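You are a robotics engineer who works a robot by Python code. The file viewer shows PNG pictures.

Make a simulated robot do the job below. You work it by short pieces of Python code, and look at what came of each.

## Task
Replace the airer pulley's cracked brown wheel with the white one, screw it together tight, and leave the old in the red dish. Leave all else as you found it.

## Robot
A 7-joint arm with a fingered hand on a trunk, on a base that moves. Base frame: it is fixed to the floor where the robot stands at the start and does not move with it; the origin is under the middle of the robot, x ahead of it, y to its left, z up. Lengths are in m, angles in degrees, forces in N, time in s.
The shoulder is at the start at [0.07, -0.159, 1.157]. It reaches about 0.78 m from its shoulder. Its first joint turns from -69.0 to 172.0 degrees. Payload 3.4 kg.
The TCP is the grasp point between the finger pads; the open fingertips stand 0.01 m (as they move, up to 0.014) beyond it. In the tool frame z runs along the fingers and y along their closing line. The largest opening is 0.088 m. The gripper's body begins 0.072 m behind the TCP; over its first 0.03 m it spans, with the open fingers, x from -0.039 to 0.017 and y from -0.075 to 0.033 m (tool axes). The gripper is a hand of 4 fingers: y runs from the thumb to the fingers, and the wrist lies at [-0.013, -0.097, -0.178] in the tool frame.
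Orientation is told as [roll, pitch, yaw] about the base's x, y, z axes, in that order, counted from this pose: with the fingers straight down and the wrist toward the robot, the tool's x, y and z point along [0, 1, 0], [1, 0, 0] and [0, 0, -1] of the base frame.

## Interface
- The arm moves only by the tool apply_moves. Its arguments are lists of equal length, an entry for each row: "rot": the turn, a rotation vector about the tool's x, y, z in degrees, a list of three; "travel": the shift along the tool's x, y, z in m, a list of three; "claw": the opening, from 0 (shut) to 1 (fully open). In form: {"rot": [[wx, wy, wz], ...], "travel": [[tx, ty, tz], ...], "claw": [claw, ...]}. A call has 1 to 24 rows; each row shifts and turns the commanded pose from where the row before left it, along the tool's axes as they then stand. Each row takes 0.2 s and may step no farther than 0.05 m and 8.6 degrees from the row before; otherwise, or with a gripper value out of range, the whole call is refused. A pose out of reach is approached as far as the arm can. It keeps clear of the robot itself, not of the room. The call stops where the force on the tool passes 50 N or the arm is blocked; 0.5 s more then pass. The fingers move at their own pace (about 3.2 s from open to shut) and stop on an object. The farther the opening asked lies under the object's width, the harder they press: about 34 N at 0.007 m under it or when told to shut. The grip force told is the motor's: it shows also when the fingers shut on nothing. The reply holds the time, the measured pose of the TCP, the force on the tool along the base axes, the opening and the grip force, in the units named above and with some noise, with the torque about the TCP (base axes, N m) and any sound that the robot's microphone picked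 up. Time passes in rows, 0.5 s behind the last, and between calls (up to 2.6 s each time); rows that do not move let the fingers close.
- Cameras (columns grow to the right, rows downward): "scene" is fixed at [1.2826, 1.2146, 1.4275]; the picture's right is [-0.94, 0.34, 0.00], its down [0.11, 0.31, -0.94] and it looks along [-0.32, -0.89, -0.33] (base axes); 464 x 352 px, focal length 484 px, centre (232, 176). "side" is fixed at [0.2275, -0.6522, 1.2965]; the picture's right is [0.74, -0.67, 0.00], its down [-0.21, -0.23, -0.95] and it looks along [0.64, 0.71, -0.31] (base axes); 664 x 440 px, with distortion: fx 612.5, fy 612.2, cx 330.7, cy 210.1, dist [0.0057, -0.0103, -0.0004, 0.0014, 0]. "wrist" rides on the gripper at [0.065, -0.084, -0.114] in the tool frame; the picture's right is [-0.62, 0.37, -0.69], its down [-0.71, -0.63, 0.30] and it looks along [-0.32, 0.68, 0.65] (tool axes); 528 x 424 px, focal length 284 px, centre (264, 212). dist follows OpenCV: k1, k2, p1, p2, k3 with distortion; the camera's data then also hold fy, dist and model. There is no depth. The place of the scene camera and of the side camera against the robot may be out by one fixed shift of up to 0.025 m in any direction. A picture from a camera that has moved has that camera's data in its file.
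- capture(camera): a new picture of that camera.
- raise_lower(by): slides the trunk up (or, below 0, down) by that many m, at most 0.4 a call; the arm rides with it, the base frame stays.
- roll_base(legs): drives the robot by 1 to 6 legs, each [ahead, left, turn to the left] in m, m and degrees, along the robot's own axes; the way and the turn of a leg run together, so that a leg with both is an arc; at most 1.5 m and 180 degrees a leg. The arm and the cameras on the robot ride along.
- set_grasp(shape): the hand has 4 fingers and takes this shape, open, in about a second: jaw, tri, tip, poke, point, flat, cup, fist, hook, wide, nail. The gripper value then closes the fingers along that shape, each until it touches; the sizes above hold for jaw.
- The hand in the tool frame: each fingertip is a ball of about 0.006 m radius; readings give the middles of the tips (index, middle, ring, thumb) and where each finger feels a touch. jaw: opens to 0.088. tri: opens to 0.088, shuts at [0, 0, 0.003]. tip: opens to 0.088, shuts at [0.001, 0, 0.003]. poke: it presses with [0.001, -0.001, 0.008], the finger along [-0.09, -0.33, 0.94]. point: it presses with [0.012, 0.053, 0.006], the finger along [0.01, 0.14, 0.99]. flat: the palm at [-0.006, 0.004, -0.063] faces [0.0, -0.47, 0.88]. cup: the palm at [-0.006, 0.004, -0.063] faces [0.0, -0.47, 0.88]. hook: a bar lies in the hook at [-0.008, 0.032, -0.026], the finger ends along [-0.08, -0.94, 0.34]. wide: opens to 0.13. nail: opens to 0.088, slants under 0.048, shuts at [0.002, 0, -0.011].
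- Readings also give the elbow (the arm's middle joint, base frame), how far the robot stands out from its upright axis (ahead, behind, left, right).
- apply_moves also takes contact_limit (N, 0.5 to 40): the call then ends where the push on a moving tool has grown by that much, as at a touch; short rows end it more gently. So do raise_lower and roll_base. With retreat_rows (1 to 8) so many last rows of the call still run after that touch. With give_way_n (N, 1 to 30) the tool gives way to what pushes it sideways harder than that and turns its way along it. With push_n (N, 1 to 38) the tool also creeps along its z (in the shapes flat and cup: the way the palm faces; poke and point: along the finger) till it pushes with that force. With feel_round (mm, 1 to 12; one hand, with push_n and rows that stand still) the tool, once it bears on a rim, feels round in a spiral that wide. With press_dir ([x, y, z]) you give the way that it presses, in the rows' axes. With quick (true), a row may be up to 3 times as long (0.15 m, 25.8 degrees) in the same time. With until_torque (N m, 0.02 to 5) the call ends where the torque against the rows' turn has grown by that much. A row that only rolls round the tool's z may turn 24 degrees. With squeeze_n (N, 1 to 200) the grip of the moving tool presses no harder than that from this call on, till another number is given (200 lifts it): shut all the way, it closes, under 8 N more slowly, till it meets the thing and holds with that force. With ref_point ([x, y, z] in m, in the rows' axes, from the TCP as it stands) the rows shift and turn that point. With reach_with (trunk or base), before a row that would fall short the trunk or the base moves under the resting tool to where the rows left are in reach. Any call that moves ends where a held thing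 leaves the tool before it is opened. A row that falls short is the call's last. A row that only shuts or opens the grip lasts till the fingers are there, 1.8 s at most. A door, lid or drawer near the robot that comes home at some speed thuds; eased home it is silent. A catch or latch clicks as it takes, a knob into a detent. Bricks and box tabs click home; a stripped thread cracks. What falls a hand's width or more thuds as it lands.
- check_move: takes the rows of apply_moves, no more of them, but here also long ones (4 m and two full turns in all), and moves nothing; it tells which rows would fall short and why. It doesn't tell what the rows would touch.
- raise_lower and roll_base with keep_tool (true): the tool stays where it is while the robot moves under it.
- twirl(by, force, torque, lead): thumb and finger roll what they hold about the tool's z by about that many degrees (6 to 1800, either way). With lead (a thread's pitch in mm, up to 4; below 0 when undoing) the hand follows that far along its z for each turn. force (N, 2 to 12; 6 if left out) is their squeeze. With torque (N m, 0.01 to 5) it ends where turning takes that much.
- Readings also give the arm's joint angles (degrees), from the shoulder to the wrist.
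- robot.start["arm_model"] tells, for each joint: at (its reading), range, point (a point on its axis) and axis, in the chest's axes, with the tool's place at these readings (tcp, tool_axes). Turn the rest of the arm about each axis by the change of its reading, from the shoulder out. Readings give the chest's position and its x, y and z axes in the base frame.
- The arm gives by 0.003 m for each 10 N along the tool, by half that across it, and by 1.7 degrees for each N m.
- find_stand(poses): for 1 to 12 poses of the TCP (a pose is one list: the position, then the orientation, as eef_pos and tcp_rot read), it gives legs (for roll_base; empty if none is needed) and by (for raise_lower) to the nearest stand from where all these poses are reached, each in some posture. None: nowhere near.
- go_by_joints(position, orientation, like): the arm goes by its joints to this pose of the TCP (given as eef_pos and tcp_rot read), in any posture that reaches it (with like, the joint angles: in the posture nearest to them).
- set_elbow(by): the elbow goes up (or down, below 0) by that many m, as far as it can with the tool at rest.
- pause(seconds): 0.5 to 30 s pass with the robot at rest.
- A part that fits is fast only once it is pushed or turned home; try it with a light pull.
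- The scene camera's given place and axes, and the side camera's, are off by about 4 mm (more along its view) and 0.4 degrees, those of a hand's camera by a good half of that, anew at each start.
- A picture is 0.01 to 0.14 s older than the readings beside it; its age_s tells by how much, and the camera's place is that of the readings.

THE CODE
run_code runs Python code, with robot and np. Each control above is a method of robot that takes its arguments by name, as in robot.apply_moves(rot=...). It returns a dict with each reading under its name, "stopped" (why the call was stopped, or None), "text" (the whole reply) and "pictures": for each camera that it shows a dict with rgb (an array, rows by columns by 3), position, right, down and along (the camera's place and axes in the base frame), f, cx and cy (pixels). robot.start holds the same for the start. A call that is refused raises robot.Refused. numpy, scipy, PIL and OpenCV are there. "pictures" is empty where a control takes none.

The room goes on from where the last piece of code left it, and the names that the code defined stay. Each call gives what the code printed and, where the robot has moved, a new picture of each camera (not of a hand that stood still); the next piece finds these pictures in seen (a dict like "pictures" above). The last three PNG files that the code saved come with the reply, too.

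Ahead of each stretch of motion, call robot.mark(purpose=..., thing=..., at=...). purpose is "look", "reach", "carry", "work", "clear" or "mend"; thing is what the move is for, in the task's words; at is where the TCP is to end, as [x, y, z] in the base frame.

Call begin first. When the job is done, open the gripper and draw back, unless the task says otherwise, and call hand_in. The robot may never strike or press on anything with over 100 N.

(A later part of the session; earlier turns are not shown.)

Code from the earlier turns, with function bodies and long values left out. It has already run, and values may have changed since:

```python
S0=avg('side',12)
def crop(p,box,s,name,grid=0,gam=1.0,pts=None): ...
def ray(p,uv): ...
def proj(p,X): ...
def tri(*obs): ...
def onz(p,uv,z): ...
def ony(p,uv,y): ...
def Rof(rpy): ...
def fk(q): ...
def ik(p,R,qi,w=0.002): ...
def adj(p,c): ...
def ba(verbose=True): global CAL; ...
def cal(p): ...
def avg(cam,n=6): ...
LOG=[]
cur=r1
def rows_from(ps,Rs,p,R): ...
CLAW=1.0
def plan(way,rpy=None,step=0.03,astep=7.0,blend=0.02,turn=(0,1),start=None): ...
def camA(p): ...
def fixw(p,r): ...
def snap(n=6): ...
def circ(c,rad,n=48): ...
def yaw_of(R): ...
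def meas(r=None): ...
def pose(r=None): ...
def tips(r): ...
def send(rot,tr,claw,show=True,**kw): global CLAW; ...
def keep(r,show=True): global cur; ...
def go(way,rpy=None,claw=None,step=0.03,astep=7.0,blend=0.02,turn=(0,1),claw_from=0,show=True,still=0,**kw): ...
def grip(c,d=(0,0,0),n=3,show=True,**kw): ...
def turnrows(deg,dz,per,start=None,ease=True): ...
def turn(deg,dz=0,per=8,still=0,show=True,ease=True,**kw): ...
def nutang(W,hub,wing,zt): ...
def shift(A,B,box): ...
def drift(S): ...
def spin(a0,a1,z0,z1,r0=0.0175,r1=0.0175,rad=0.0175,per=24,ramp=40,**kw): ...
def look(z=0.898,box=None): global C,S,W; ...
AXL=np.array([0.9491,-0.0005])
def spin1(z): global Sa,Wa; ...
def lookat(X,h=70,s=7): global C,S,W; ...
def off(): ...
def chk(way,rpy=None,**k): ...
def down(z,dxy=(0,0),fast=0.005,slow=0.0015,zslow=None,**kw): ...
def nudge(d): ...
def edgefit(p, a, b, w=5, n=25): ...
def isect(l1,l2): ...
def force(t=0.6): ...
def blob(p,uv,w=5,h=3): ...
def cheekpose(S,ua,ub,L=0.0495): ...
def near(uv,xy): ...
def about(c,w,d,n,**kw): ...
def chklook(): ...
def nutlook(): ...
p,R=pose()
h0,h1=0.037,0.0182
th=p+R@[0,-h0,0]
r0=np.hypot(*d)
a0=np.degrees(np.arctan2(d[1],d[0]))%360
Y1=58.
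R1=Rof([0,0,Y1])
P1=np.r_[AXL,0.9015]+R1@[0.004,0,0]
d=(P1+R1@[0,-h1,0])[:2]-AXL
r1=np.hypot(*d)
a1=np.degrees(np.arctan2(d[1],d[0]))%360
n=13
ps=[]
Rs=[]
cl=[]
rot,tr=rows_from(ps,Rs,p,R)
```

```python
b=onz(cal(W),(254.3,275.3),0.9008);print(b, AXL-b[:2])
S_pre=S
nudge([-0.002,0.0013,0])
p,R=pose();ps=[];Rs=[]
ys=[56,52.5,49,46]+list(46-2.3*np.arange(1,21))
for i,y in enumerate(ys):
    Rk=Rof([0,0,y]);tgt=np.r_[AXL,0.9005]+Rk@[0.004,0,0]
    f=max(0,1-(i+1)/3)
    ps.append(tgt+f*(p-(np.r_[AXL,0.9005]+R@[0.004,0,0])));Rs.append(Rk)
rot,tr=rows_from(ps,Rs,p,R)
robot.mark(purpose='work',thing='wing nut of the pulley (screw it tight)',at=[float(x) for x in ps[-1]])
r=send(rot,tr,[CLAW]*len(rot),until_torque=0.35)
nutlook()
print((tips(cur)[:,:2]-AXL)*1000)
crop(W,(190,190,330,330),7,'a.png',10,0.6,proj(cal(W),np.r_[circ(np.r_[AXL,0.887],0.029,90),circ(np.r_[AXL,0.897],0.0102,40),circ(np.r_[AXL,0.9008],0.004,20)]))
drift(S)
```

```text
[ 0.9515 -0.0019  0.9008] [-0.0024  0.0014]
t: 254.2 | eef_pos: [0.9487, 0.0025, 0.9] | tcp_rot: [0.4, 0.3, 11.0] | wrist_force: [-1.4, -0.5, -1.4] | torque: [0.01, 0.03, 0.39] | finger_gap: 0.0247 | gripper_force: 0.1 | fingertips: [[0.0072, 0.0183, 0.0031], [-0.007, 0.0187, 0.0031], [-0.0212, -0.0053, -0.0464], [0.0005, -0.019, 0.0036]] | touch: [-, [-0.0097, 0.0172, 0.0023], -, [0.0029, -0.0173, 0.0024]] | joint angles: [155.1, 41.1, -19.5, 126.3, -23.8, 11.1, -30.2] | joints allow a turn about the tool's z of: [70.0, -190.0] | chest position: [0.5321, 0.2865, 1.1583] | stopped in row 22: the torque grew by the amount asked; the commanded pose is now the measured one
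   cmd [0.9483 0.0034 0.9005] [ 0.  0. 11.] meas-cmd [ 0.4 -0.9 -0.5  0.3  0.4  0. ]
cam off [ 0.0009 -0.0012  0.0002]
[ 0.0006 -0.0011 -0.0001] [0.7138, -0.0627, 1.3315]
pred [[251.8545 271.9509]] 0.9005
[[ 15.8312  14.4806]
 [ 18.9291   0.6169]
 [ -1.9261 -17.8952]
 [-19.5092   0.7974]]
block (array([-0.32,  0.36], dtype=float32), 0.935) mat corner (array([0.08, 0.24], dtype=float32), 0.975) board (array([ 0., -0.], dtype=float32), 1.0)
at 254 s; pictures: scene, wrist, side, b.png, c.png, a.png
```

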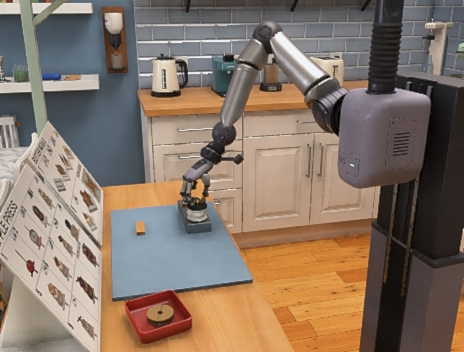

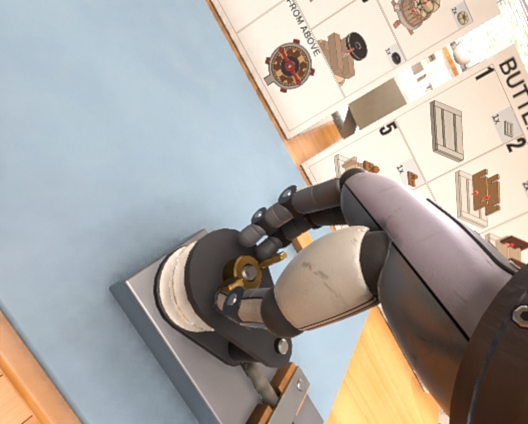

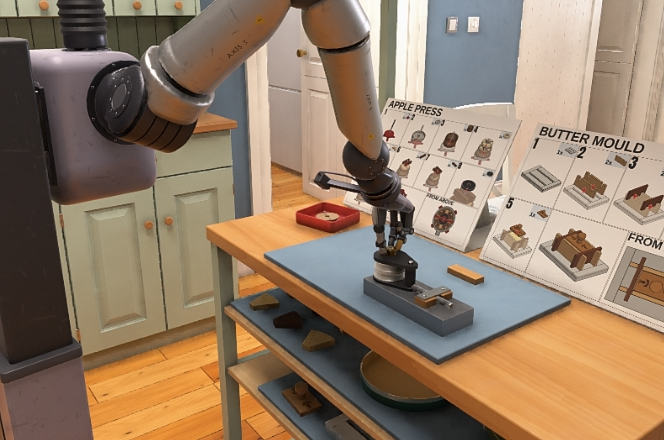

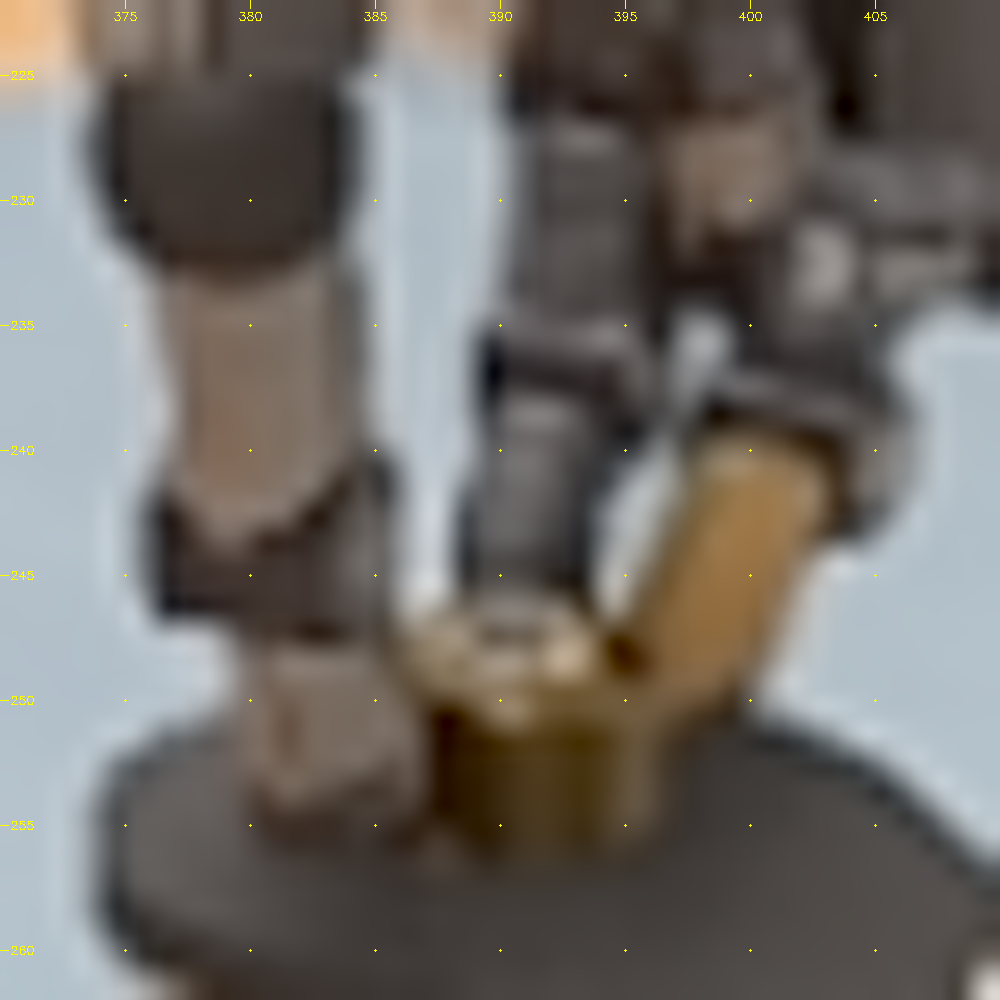

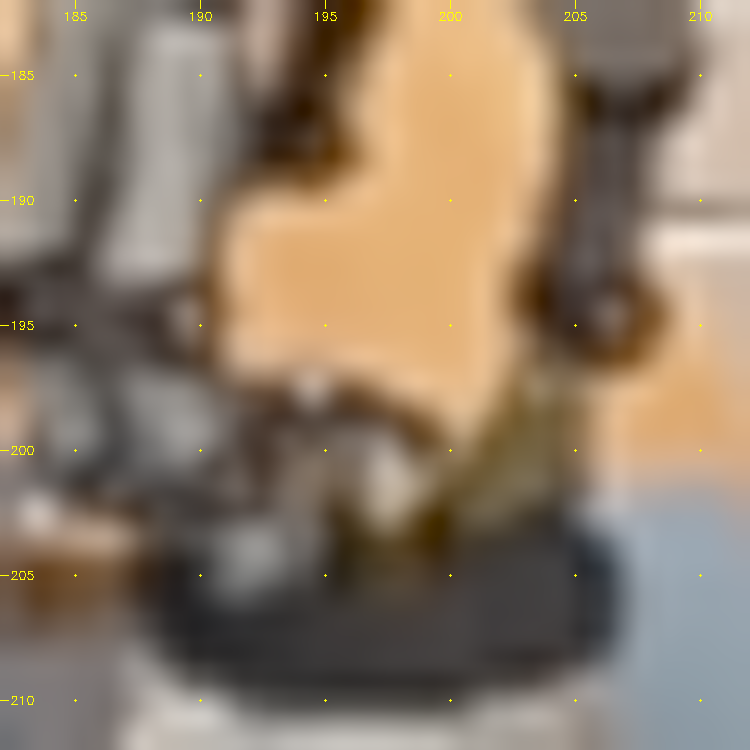

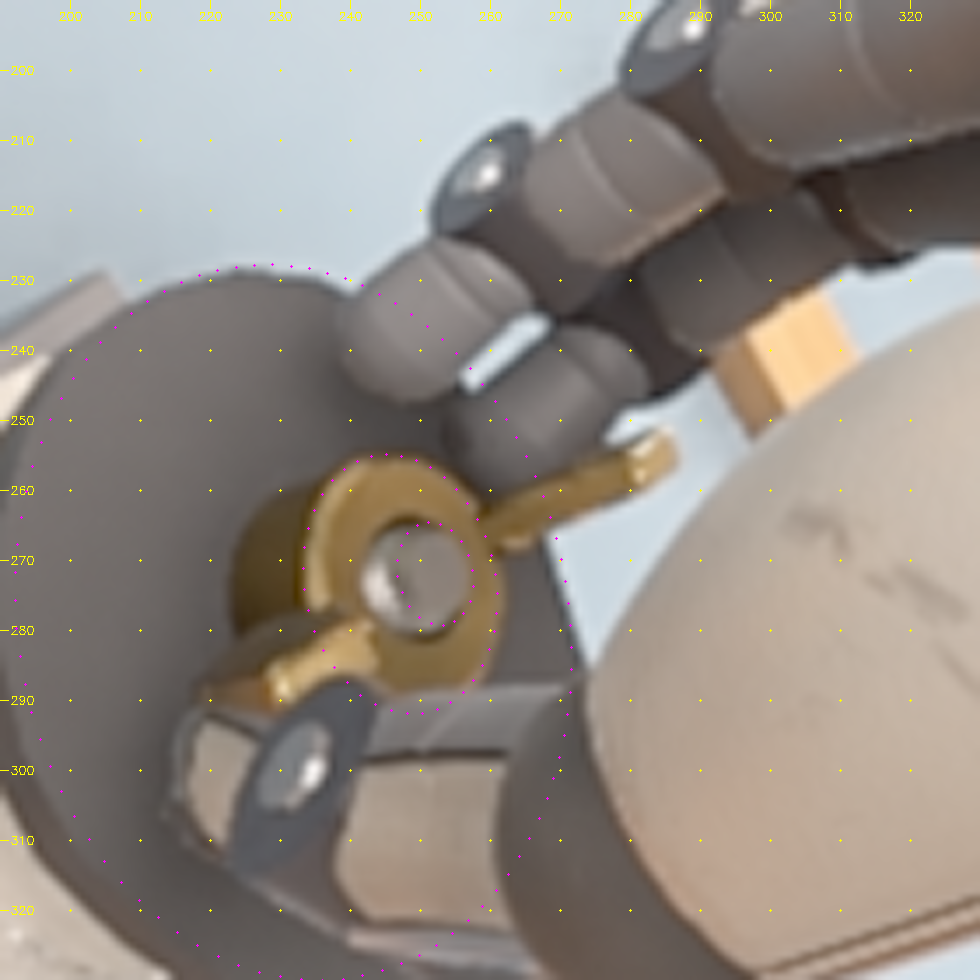

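```python
print(nutang(W,(247.5,273),(281,256),0.897))
for nm,A in (('start',S0),('pre',S_pre)):
    print(nm,'far end',shift(A,S,(356,272,376,304)),'near end',shift(A,S,(430,300,480,342)))
crop(S_pre,(350,230,490,350),7,'a.png',10,0.8);crop(S,(350,230,490,350),7,'b.png',10,0.8)
```

```text
(array([ 0.949 , -0.0004,  0.897 ]), np.float64(0.01632391092475167), np.float64(-102.56304705542749))
start far end (array([-0.31,  1.26], dtype=float32), 0.882) near end (array([-0.7 ,  0.32], dtype=float32), 0.907)
pre far end (array([-0.05,  0.02], dtype=float32), 0.992) near end (array([-0.2 , -0.05], dtype=float32), 0.99)
at 254 s; pictures: a.png, b.png
```

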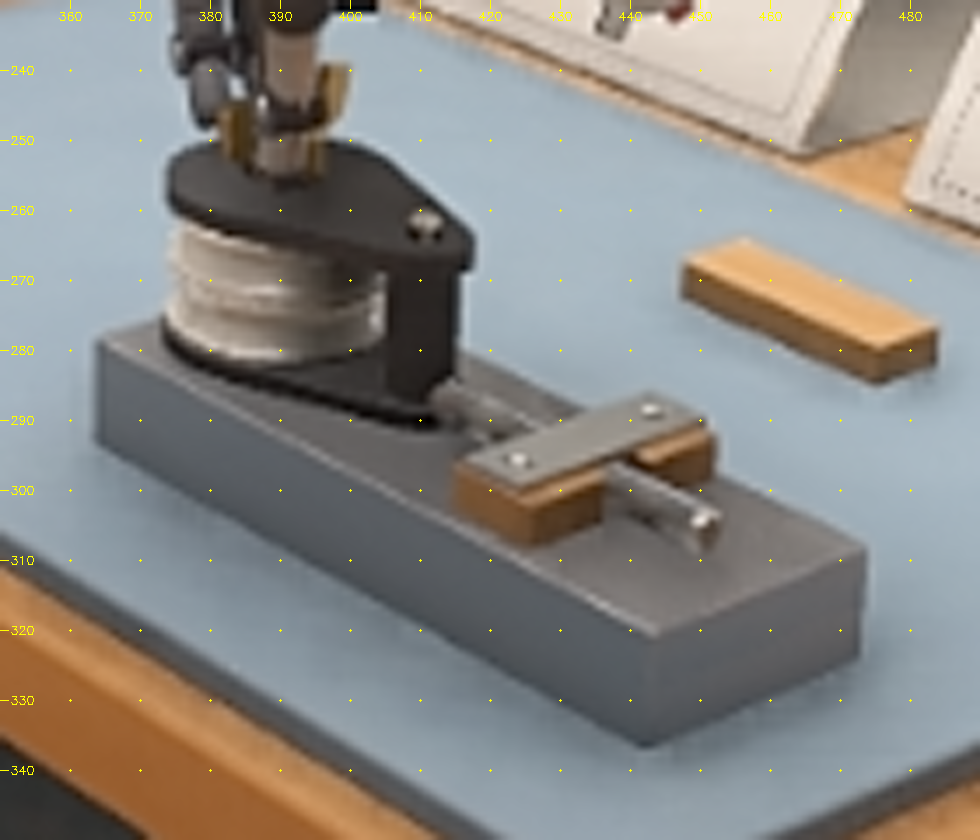

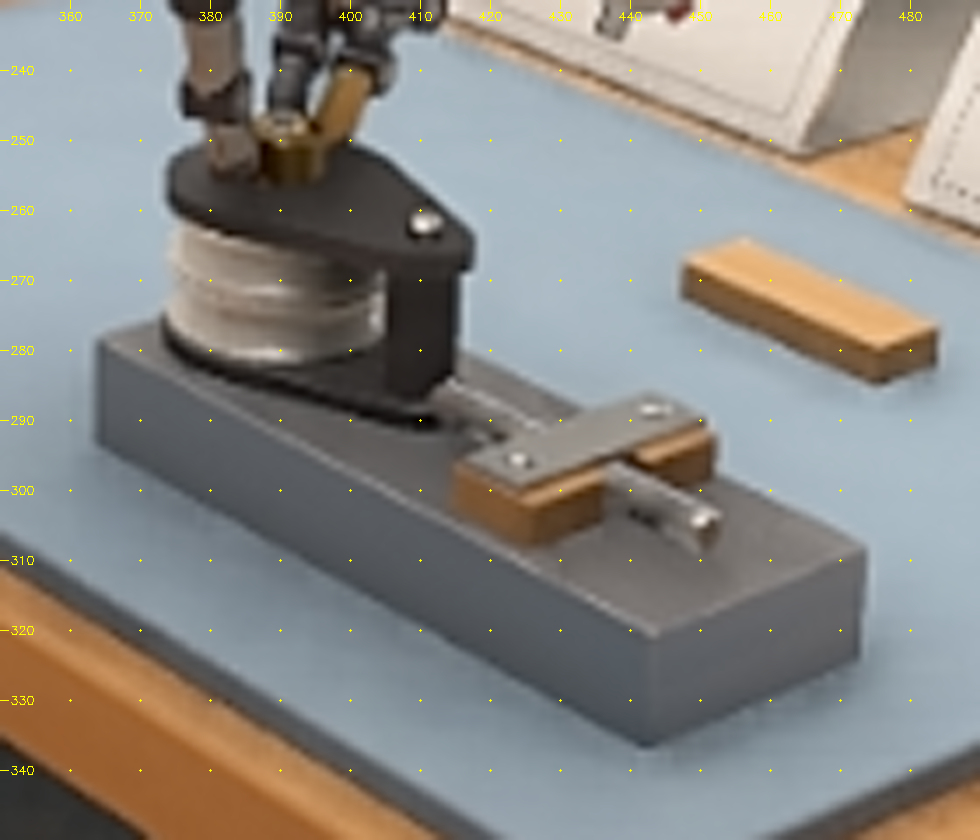

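```python
S_mid,W_mid=S,W
robot.mark(purpose='work',thing='wing nut of the pulley (screw it tight)',at=[0.9495,0.0035,0.9005])
r=turn(-20,per=1.6,ease=False,until_torque=0.2)
nutlook()
print((tips(cur)[:,:2]-AXL)*1000)
crop(W,(190,190,330,330),7,'a.png',10,0.6,proj(cal(W),np.r_[circ(np.r_[AXL,0.887],0.029,90),circ(np.r_[AXL,0.897],0.0102,40),circ(np.r_[AXL,0.9008],0.004,20)]))
print('far end',shift(S_pre,S,(356,272,376,304)),'near end',shift(S_pre,S,(430,300,480,342)))
print([k for k in r.keys()])
```

```text
t: 255.8 | eef_pos: [0.9487, 0.0035, 0.9014] | tcp_rot: [0.5, 0.0, 6.6] | wrist_force: [-1.7, -0.6, 0.9] | torque: [0.04, -0.07, 0.65] | finger_gap: 0.0248 | gripper_force: 0.0 | fingertips: [[0.0072, 0.0183, 0.0031], [-0.0071, 0.0191, 0.004], [-0.0212, -0.0053, -0.0464], [-0.002, -0.0207, 0.0023]] | touch: [-, [-0.01, 0.0178, 0.0043], -, [0.0015, -0.0176, 0.0024]] | joint angles: [153.7, 38.1, -19.3, 127.6, -20.0, 14.7, -27.8] | joints allow a turn about the tool's z of: [70.0, -200.0] | chest position: [0.5313, 0.287, 1.1588] | stopped in row 5: the torque grew by the amount asked; the commanded pose is now the measured one
   cmd [0.9486 0.0035 0.9005] [0.  0.  6.6] meas-cmd [0.1 0.  0.9 0.5 0.1 0. ]
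cam off [ 0.0009 -0.0007 -0.0006]
[ 0.0005 -0.0003  0.0002] [0.7211, -0.0509, 1.3384]
pred [[251.8543 271.9507]] 0.9005
[[ 16.892   13.2278]
 [ 19.3298  -0.8856]
 [ -3.2885 -17.6958]
 [-20.7926  -0.3924]]
far end (array([-0.06,  0.07], dtype=float32), 0.988) near end (array([-0.21, -0.08], dtype=float32), 0.988)
['stopped', 'text', 't', 'eef_pos', 'tcp_rot', 'wrist_force', 'torque', 'finger_gap', 'gripper_force', 'shape', 'fingertips', 'touch', 'joint angles', 'elbow', "joints allow a turn about the tool's z of", 'trunk travel left (down, up)', 'robot x, y, heading', 'stands out', 'chest position', 'chest axes', 'stopped in row 5', 'pictures', 'cmd']
at 256 s; pictures: scene, wrist, side, b.png, c.png, a.png
```

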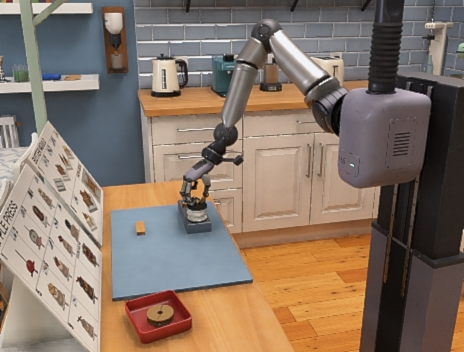

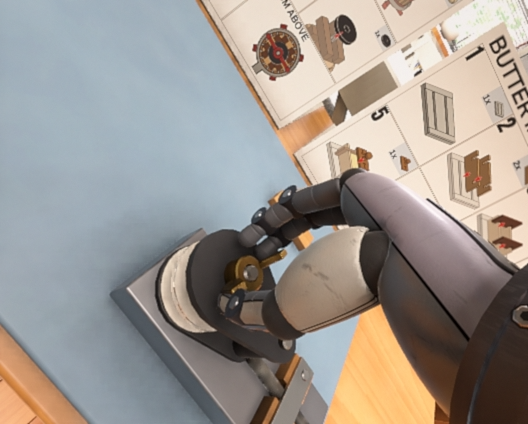

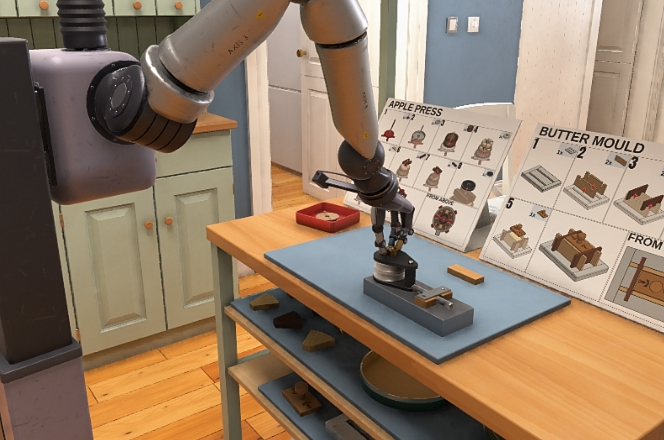

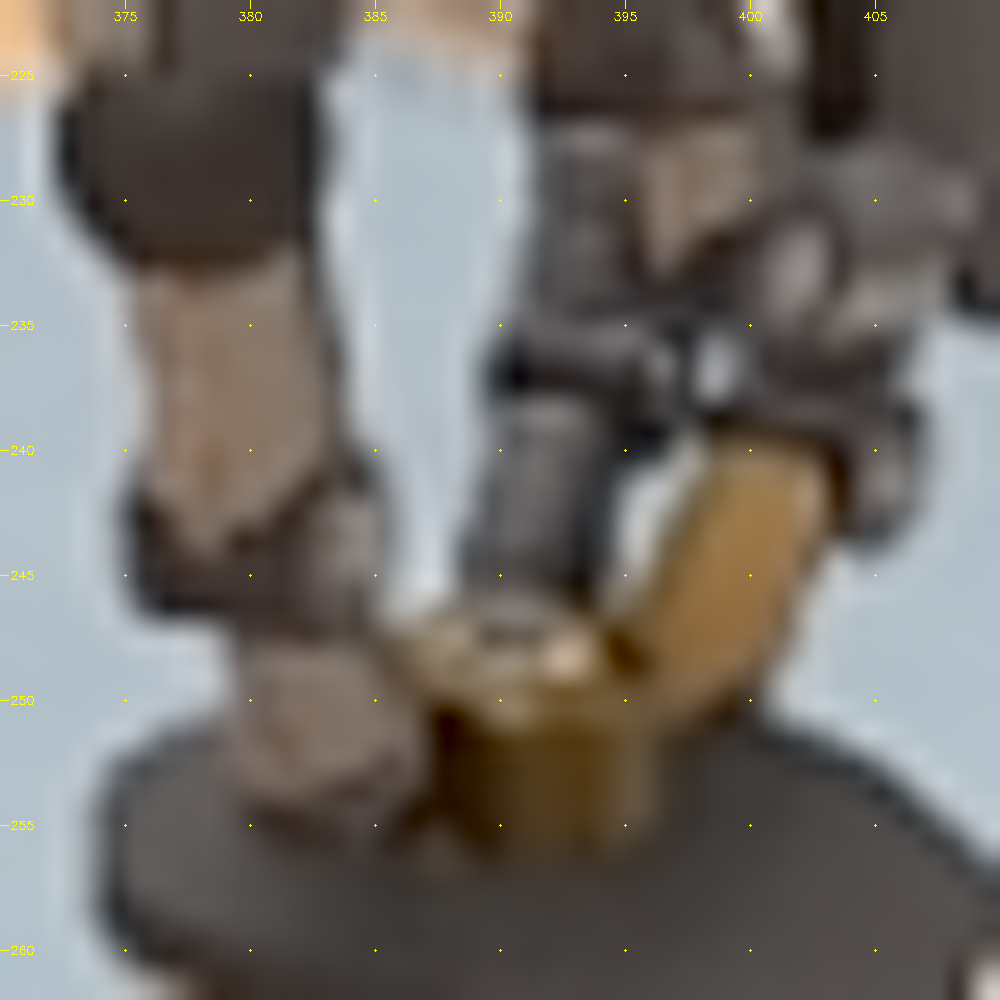

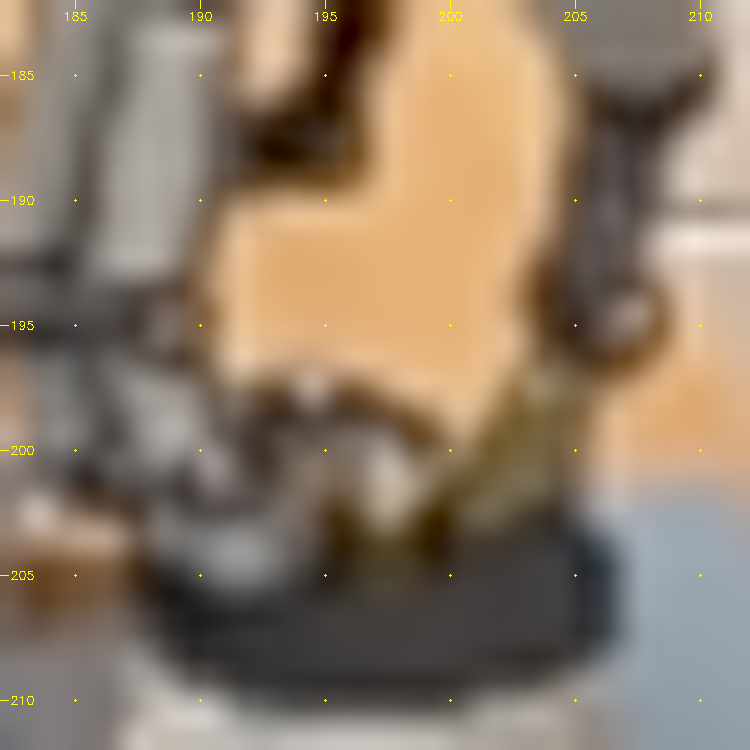

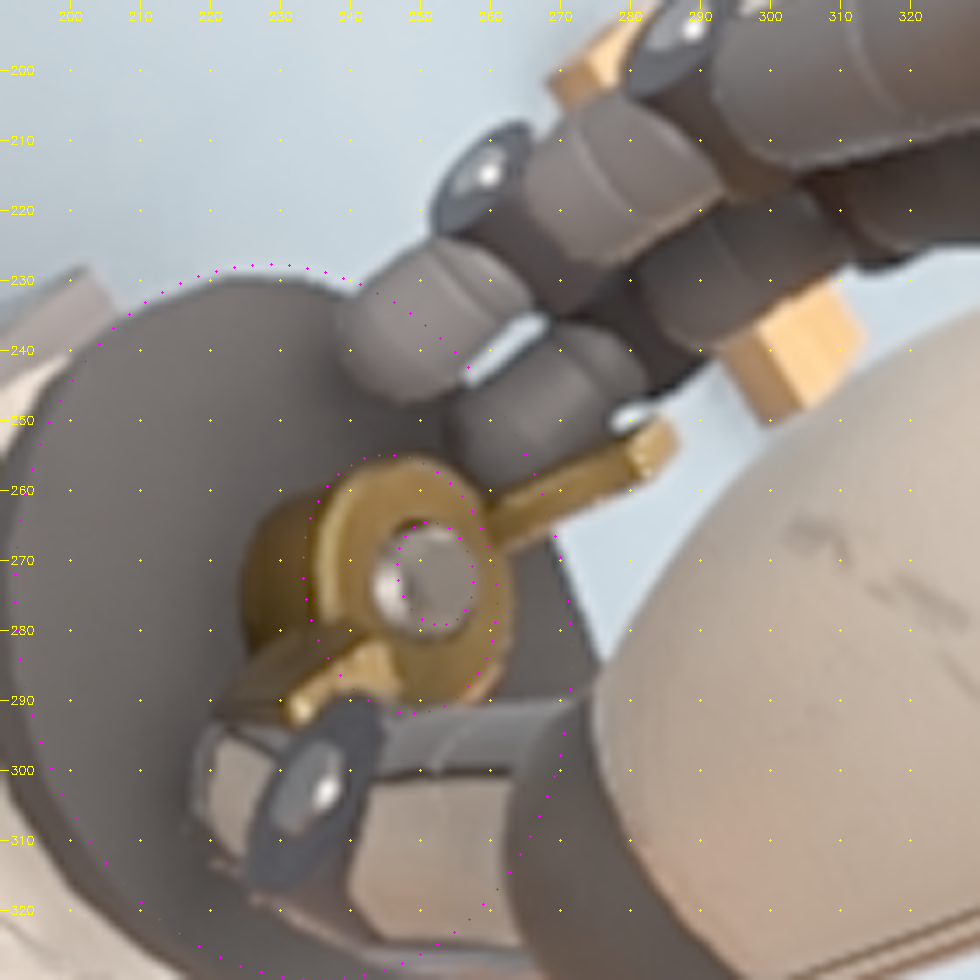

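```python
S_tight=S
p,R=pose()
END=np.array([0.915,-0.03,1.03])
robot.mark(purpose='clear',thing='wing nut of the pulley',at=END.tolist())
ps=[p,p+[0,0,0.0005],p+[0,0,0.003]];Rs=[Rof([0,0,y]) for y in (11,16,19)]
rot,tr=rows_from(ps,Rs,p,R)
r2,t2=plan([p+[0,0,0.055],END],None,step=0.025,blend=0.025,start=(ps[-1],Rs[-1]))
rot+=r2;tr+=t2
rot+=[[0,0,0]]*2;tr+=[[0,0,0]]*2
c=robot.check_move(rot=rot,travel=tr,claw=[1.0]*len(rot))['text'];print(c)
if c.startswith('every row'):
    r=send(rot,tr,[1.0]*len(rot))
    S,C,W=snap()
    from PIL import Image
    def pair(A,B,box,s,name):
        ims=[Image.fromarray(np.clip(255*(np.asarray(x['rgb'],float)/255)**0.75,0,255).astype(np.uint8)).crop(box).resize(((box[2]-box[0])*s,(box[3]-box[1])*s),Image.BICUBIC) for x in (A,B)]
        o=Image.new('RGB',(ims[0].width*2,ims[0].height));o.paste(ims[0],(0,0));o.paste(ims[1],(ims[0].width,0));o.save(name)
    pair(S0,S,(360,228,430,300),10,'a.png')
    pair(robot.start['pictures']['scene'],C,(100,170,260,352),4,'b.png')
    pair(S0,S,(255,180,585,380),2,'c.png')
```

```text
every row is in reach
fingertips at the last pose, as now bent (base frame): [[0.93, -0.018, 1.026], [0.935, -0.031, 1.025], [0.916, -0.052, 1.076], [0.897, -0.038, 1.027]]
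t: 259.9 | eef_pos: [0.9153, -0.0317, 1.0297] | tcp_rot: [0.6, 0.0, 18.0] | wrist_force: [-0.4, -0.3, -0.7] | mean force: [-0.33, -0.08, -0.19] | torque: [-0.01, -0.03, 0.03] | finger_gap: 0.086 | gripper_force: 0.1 | fingertips: [[0.007, 0.0504, 0.0022], [-0.0075, 0.0493, 0.0033], [-0.0212, -0.0053, -0.0464], [0.0002, -0.0498, 0.0004]] | joint angles: [149.3, -8.3, -53.0, 126.9, -95.6, 60.5, 57.9] | joints allow a turn about the tool's z of: [20.0, -170.0] | chest position: [0.5305, 0.2861, 1.1573]
   cmd [ 0.915 -0.03   1.03 ] [ 0.  0. 19.] meas-cmd [ 0.3 -1.7 -0.3  0.6  0.2 -1. ]
cam off [ 0.0013 -0.001  -0.0009]
at 260 s; pictures: scene, wrist, side, a.png, b.png, c.png
```

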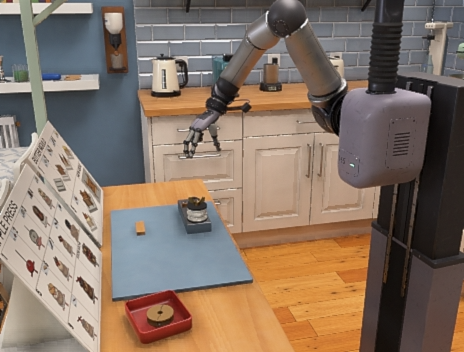

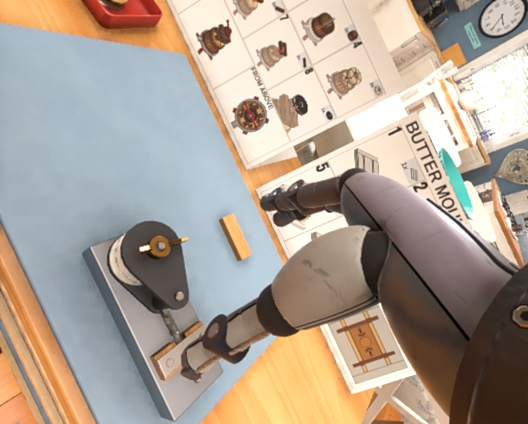

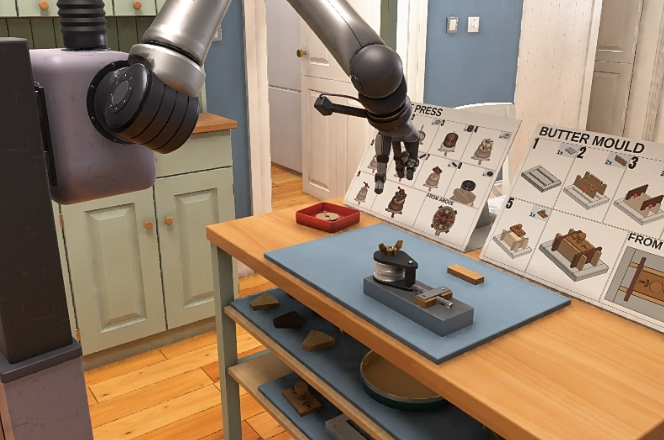

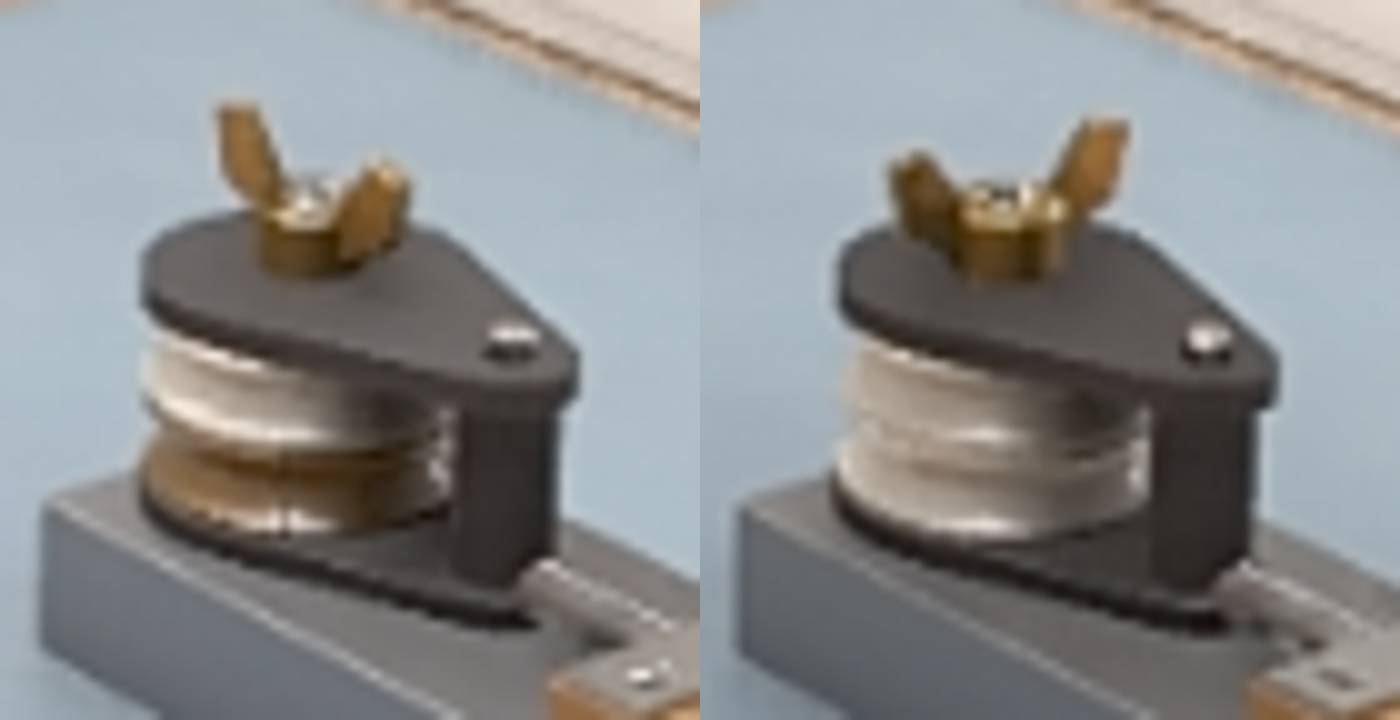

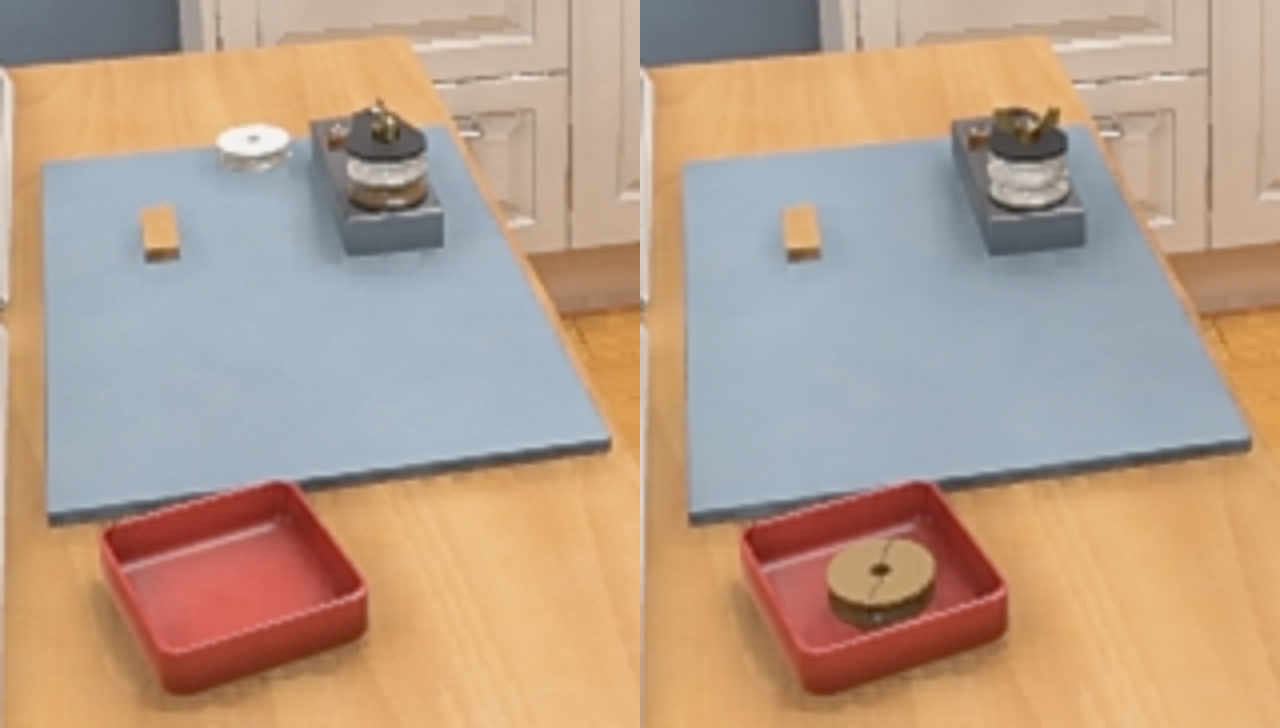

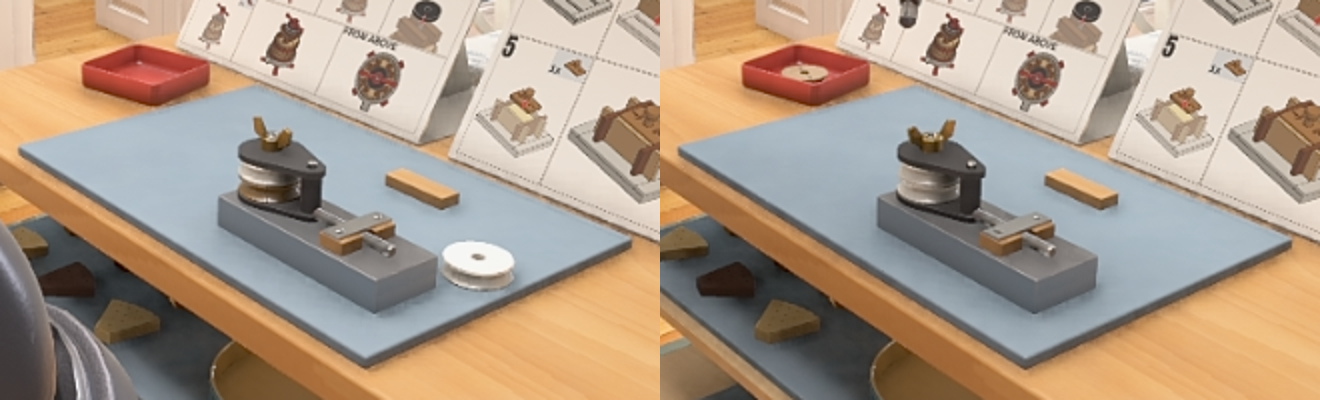

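Request:
hand_in()

```text
Handed in.
```

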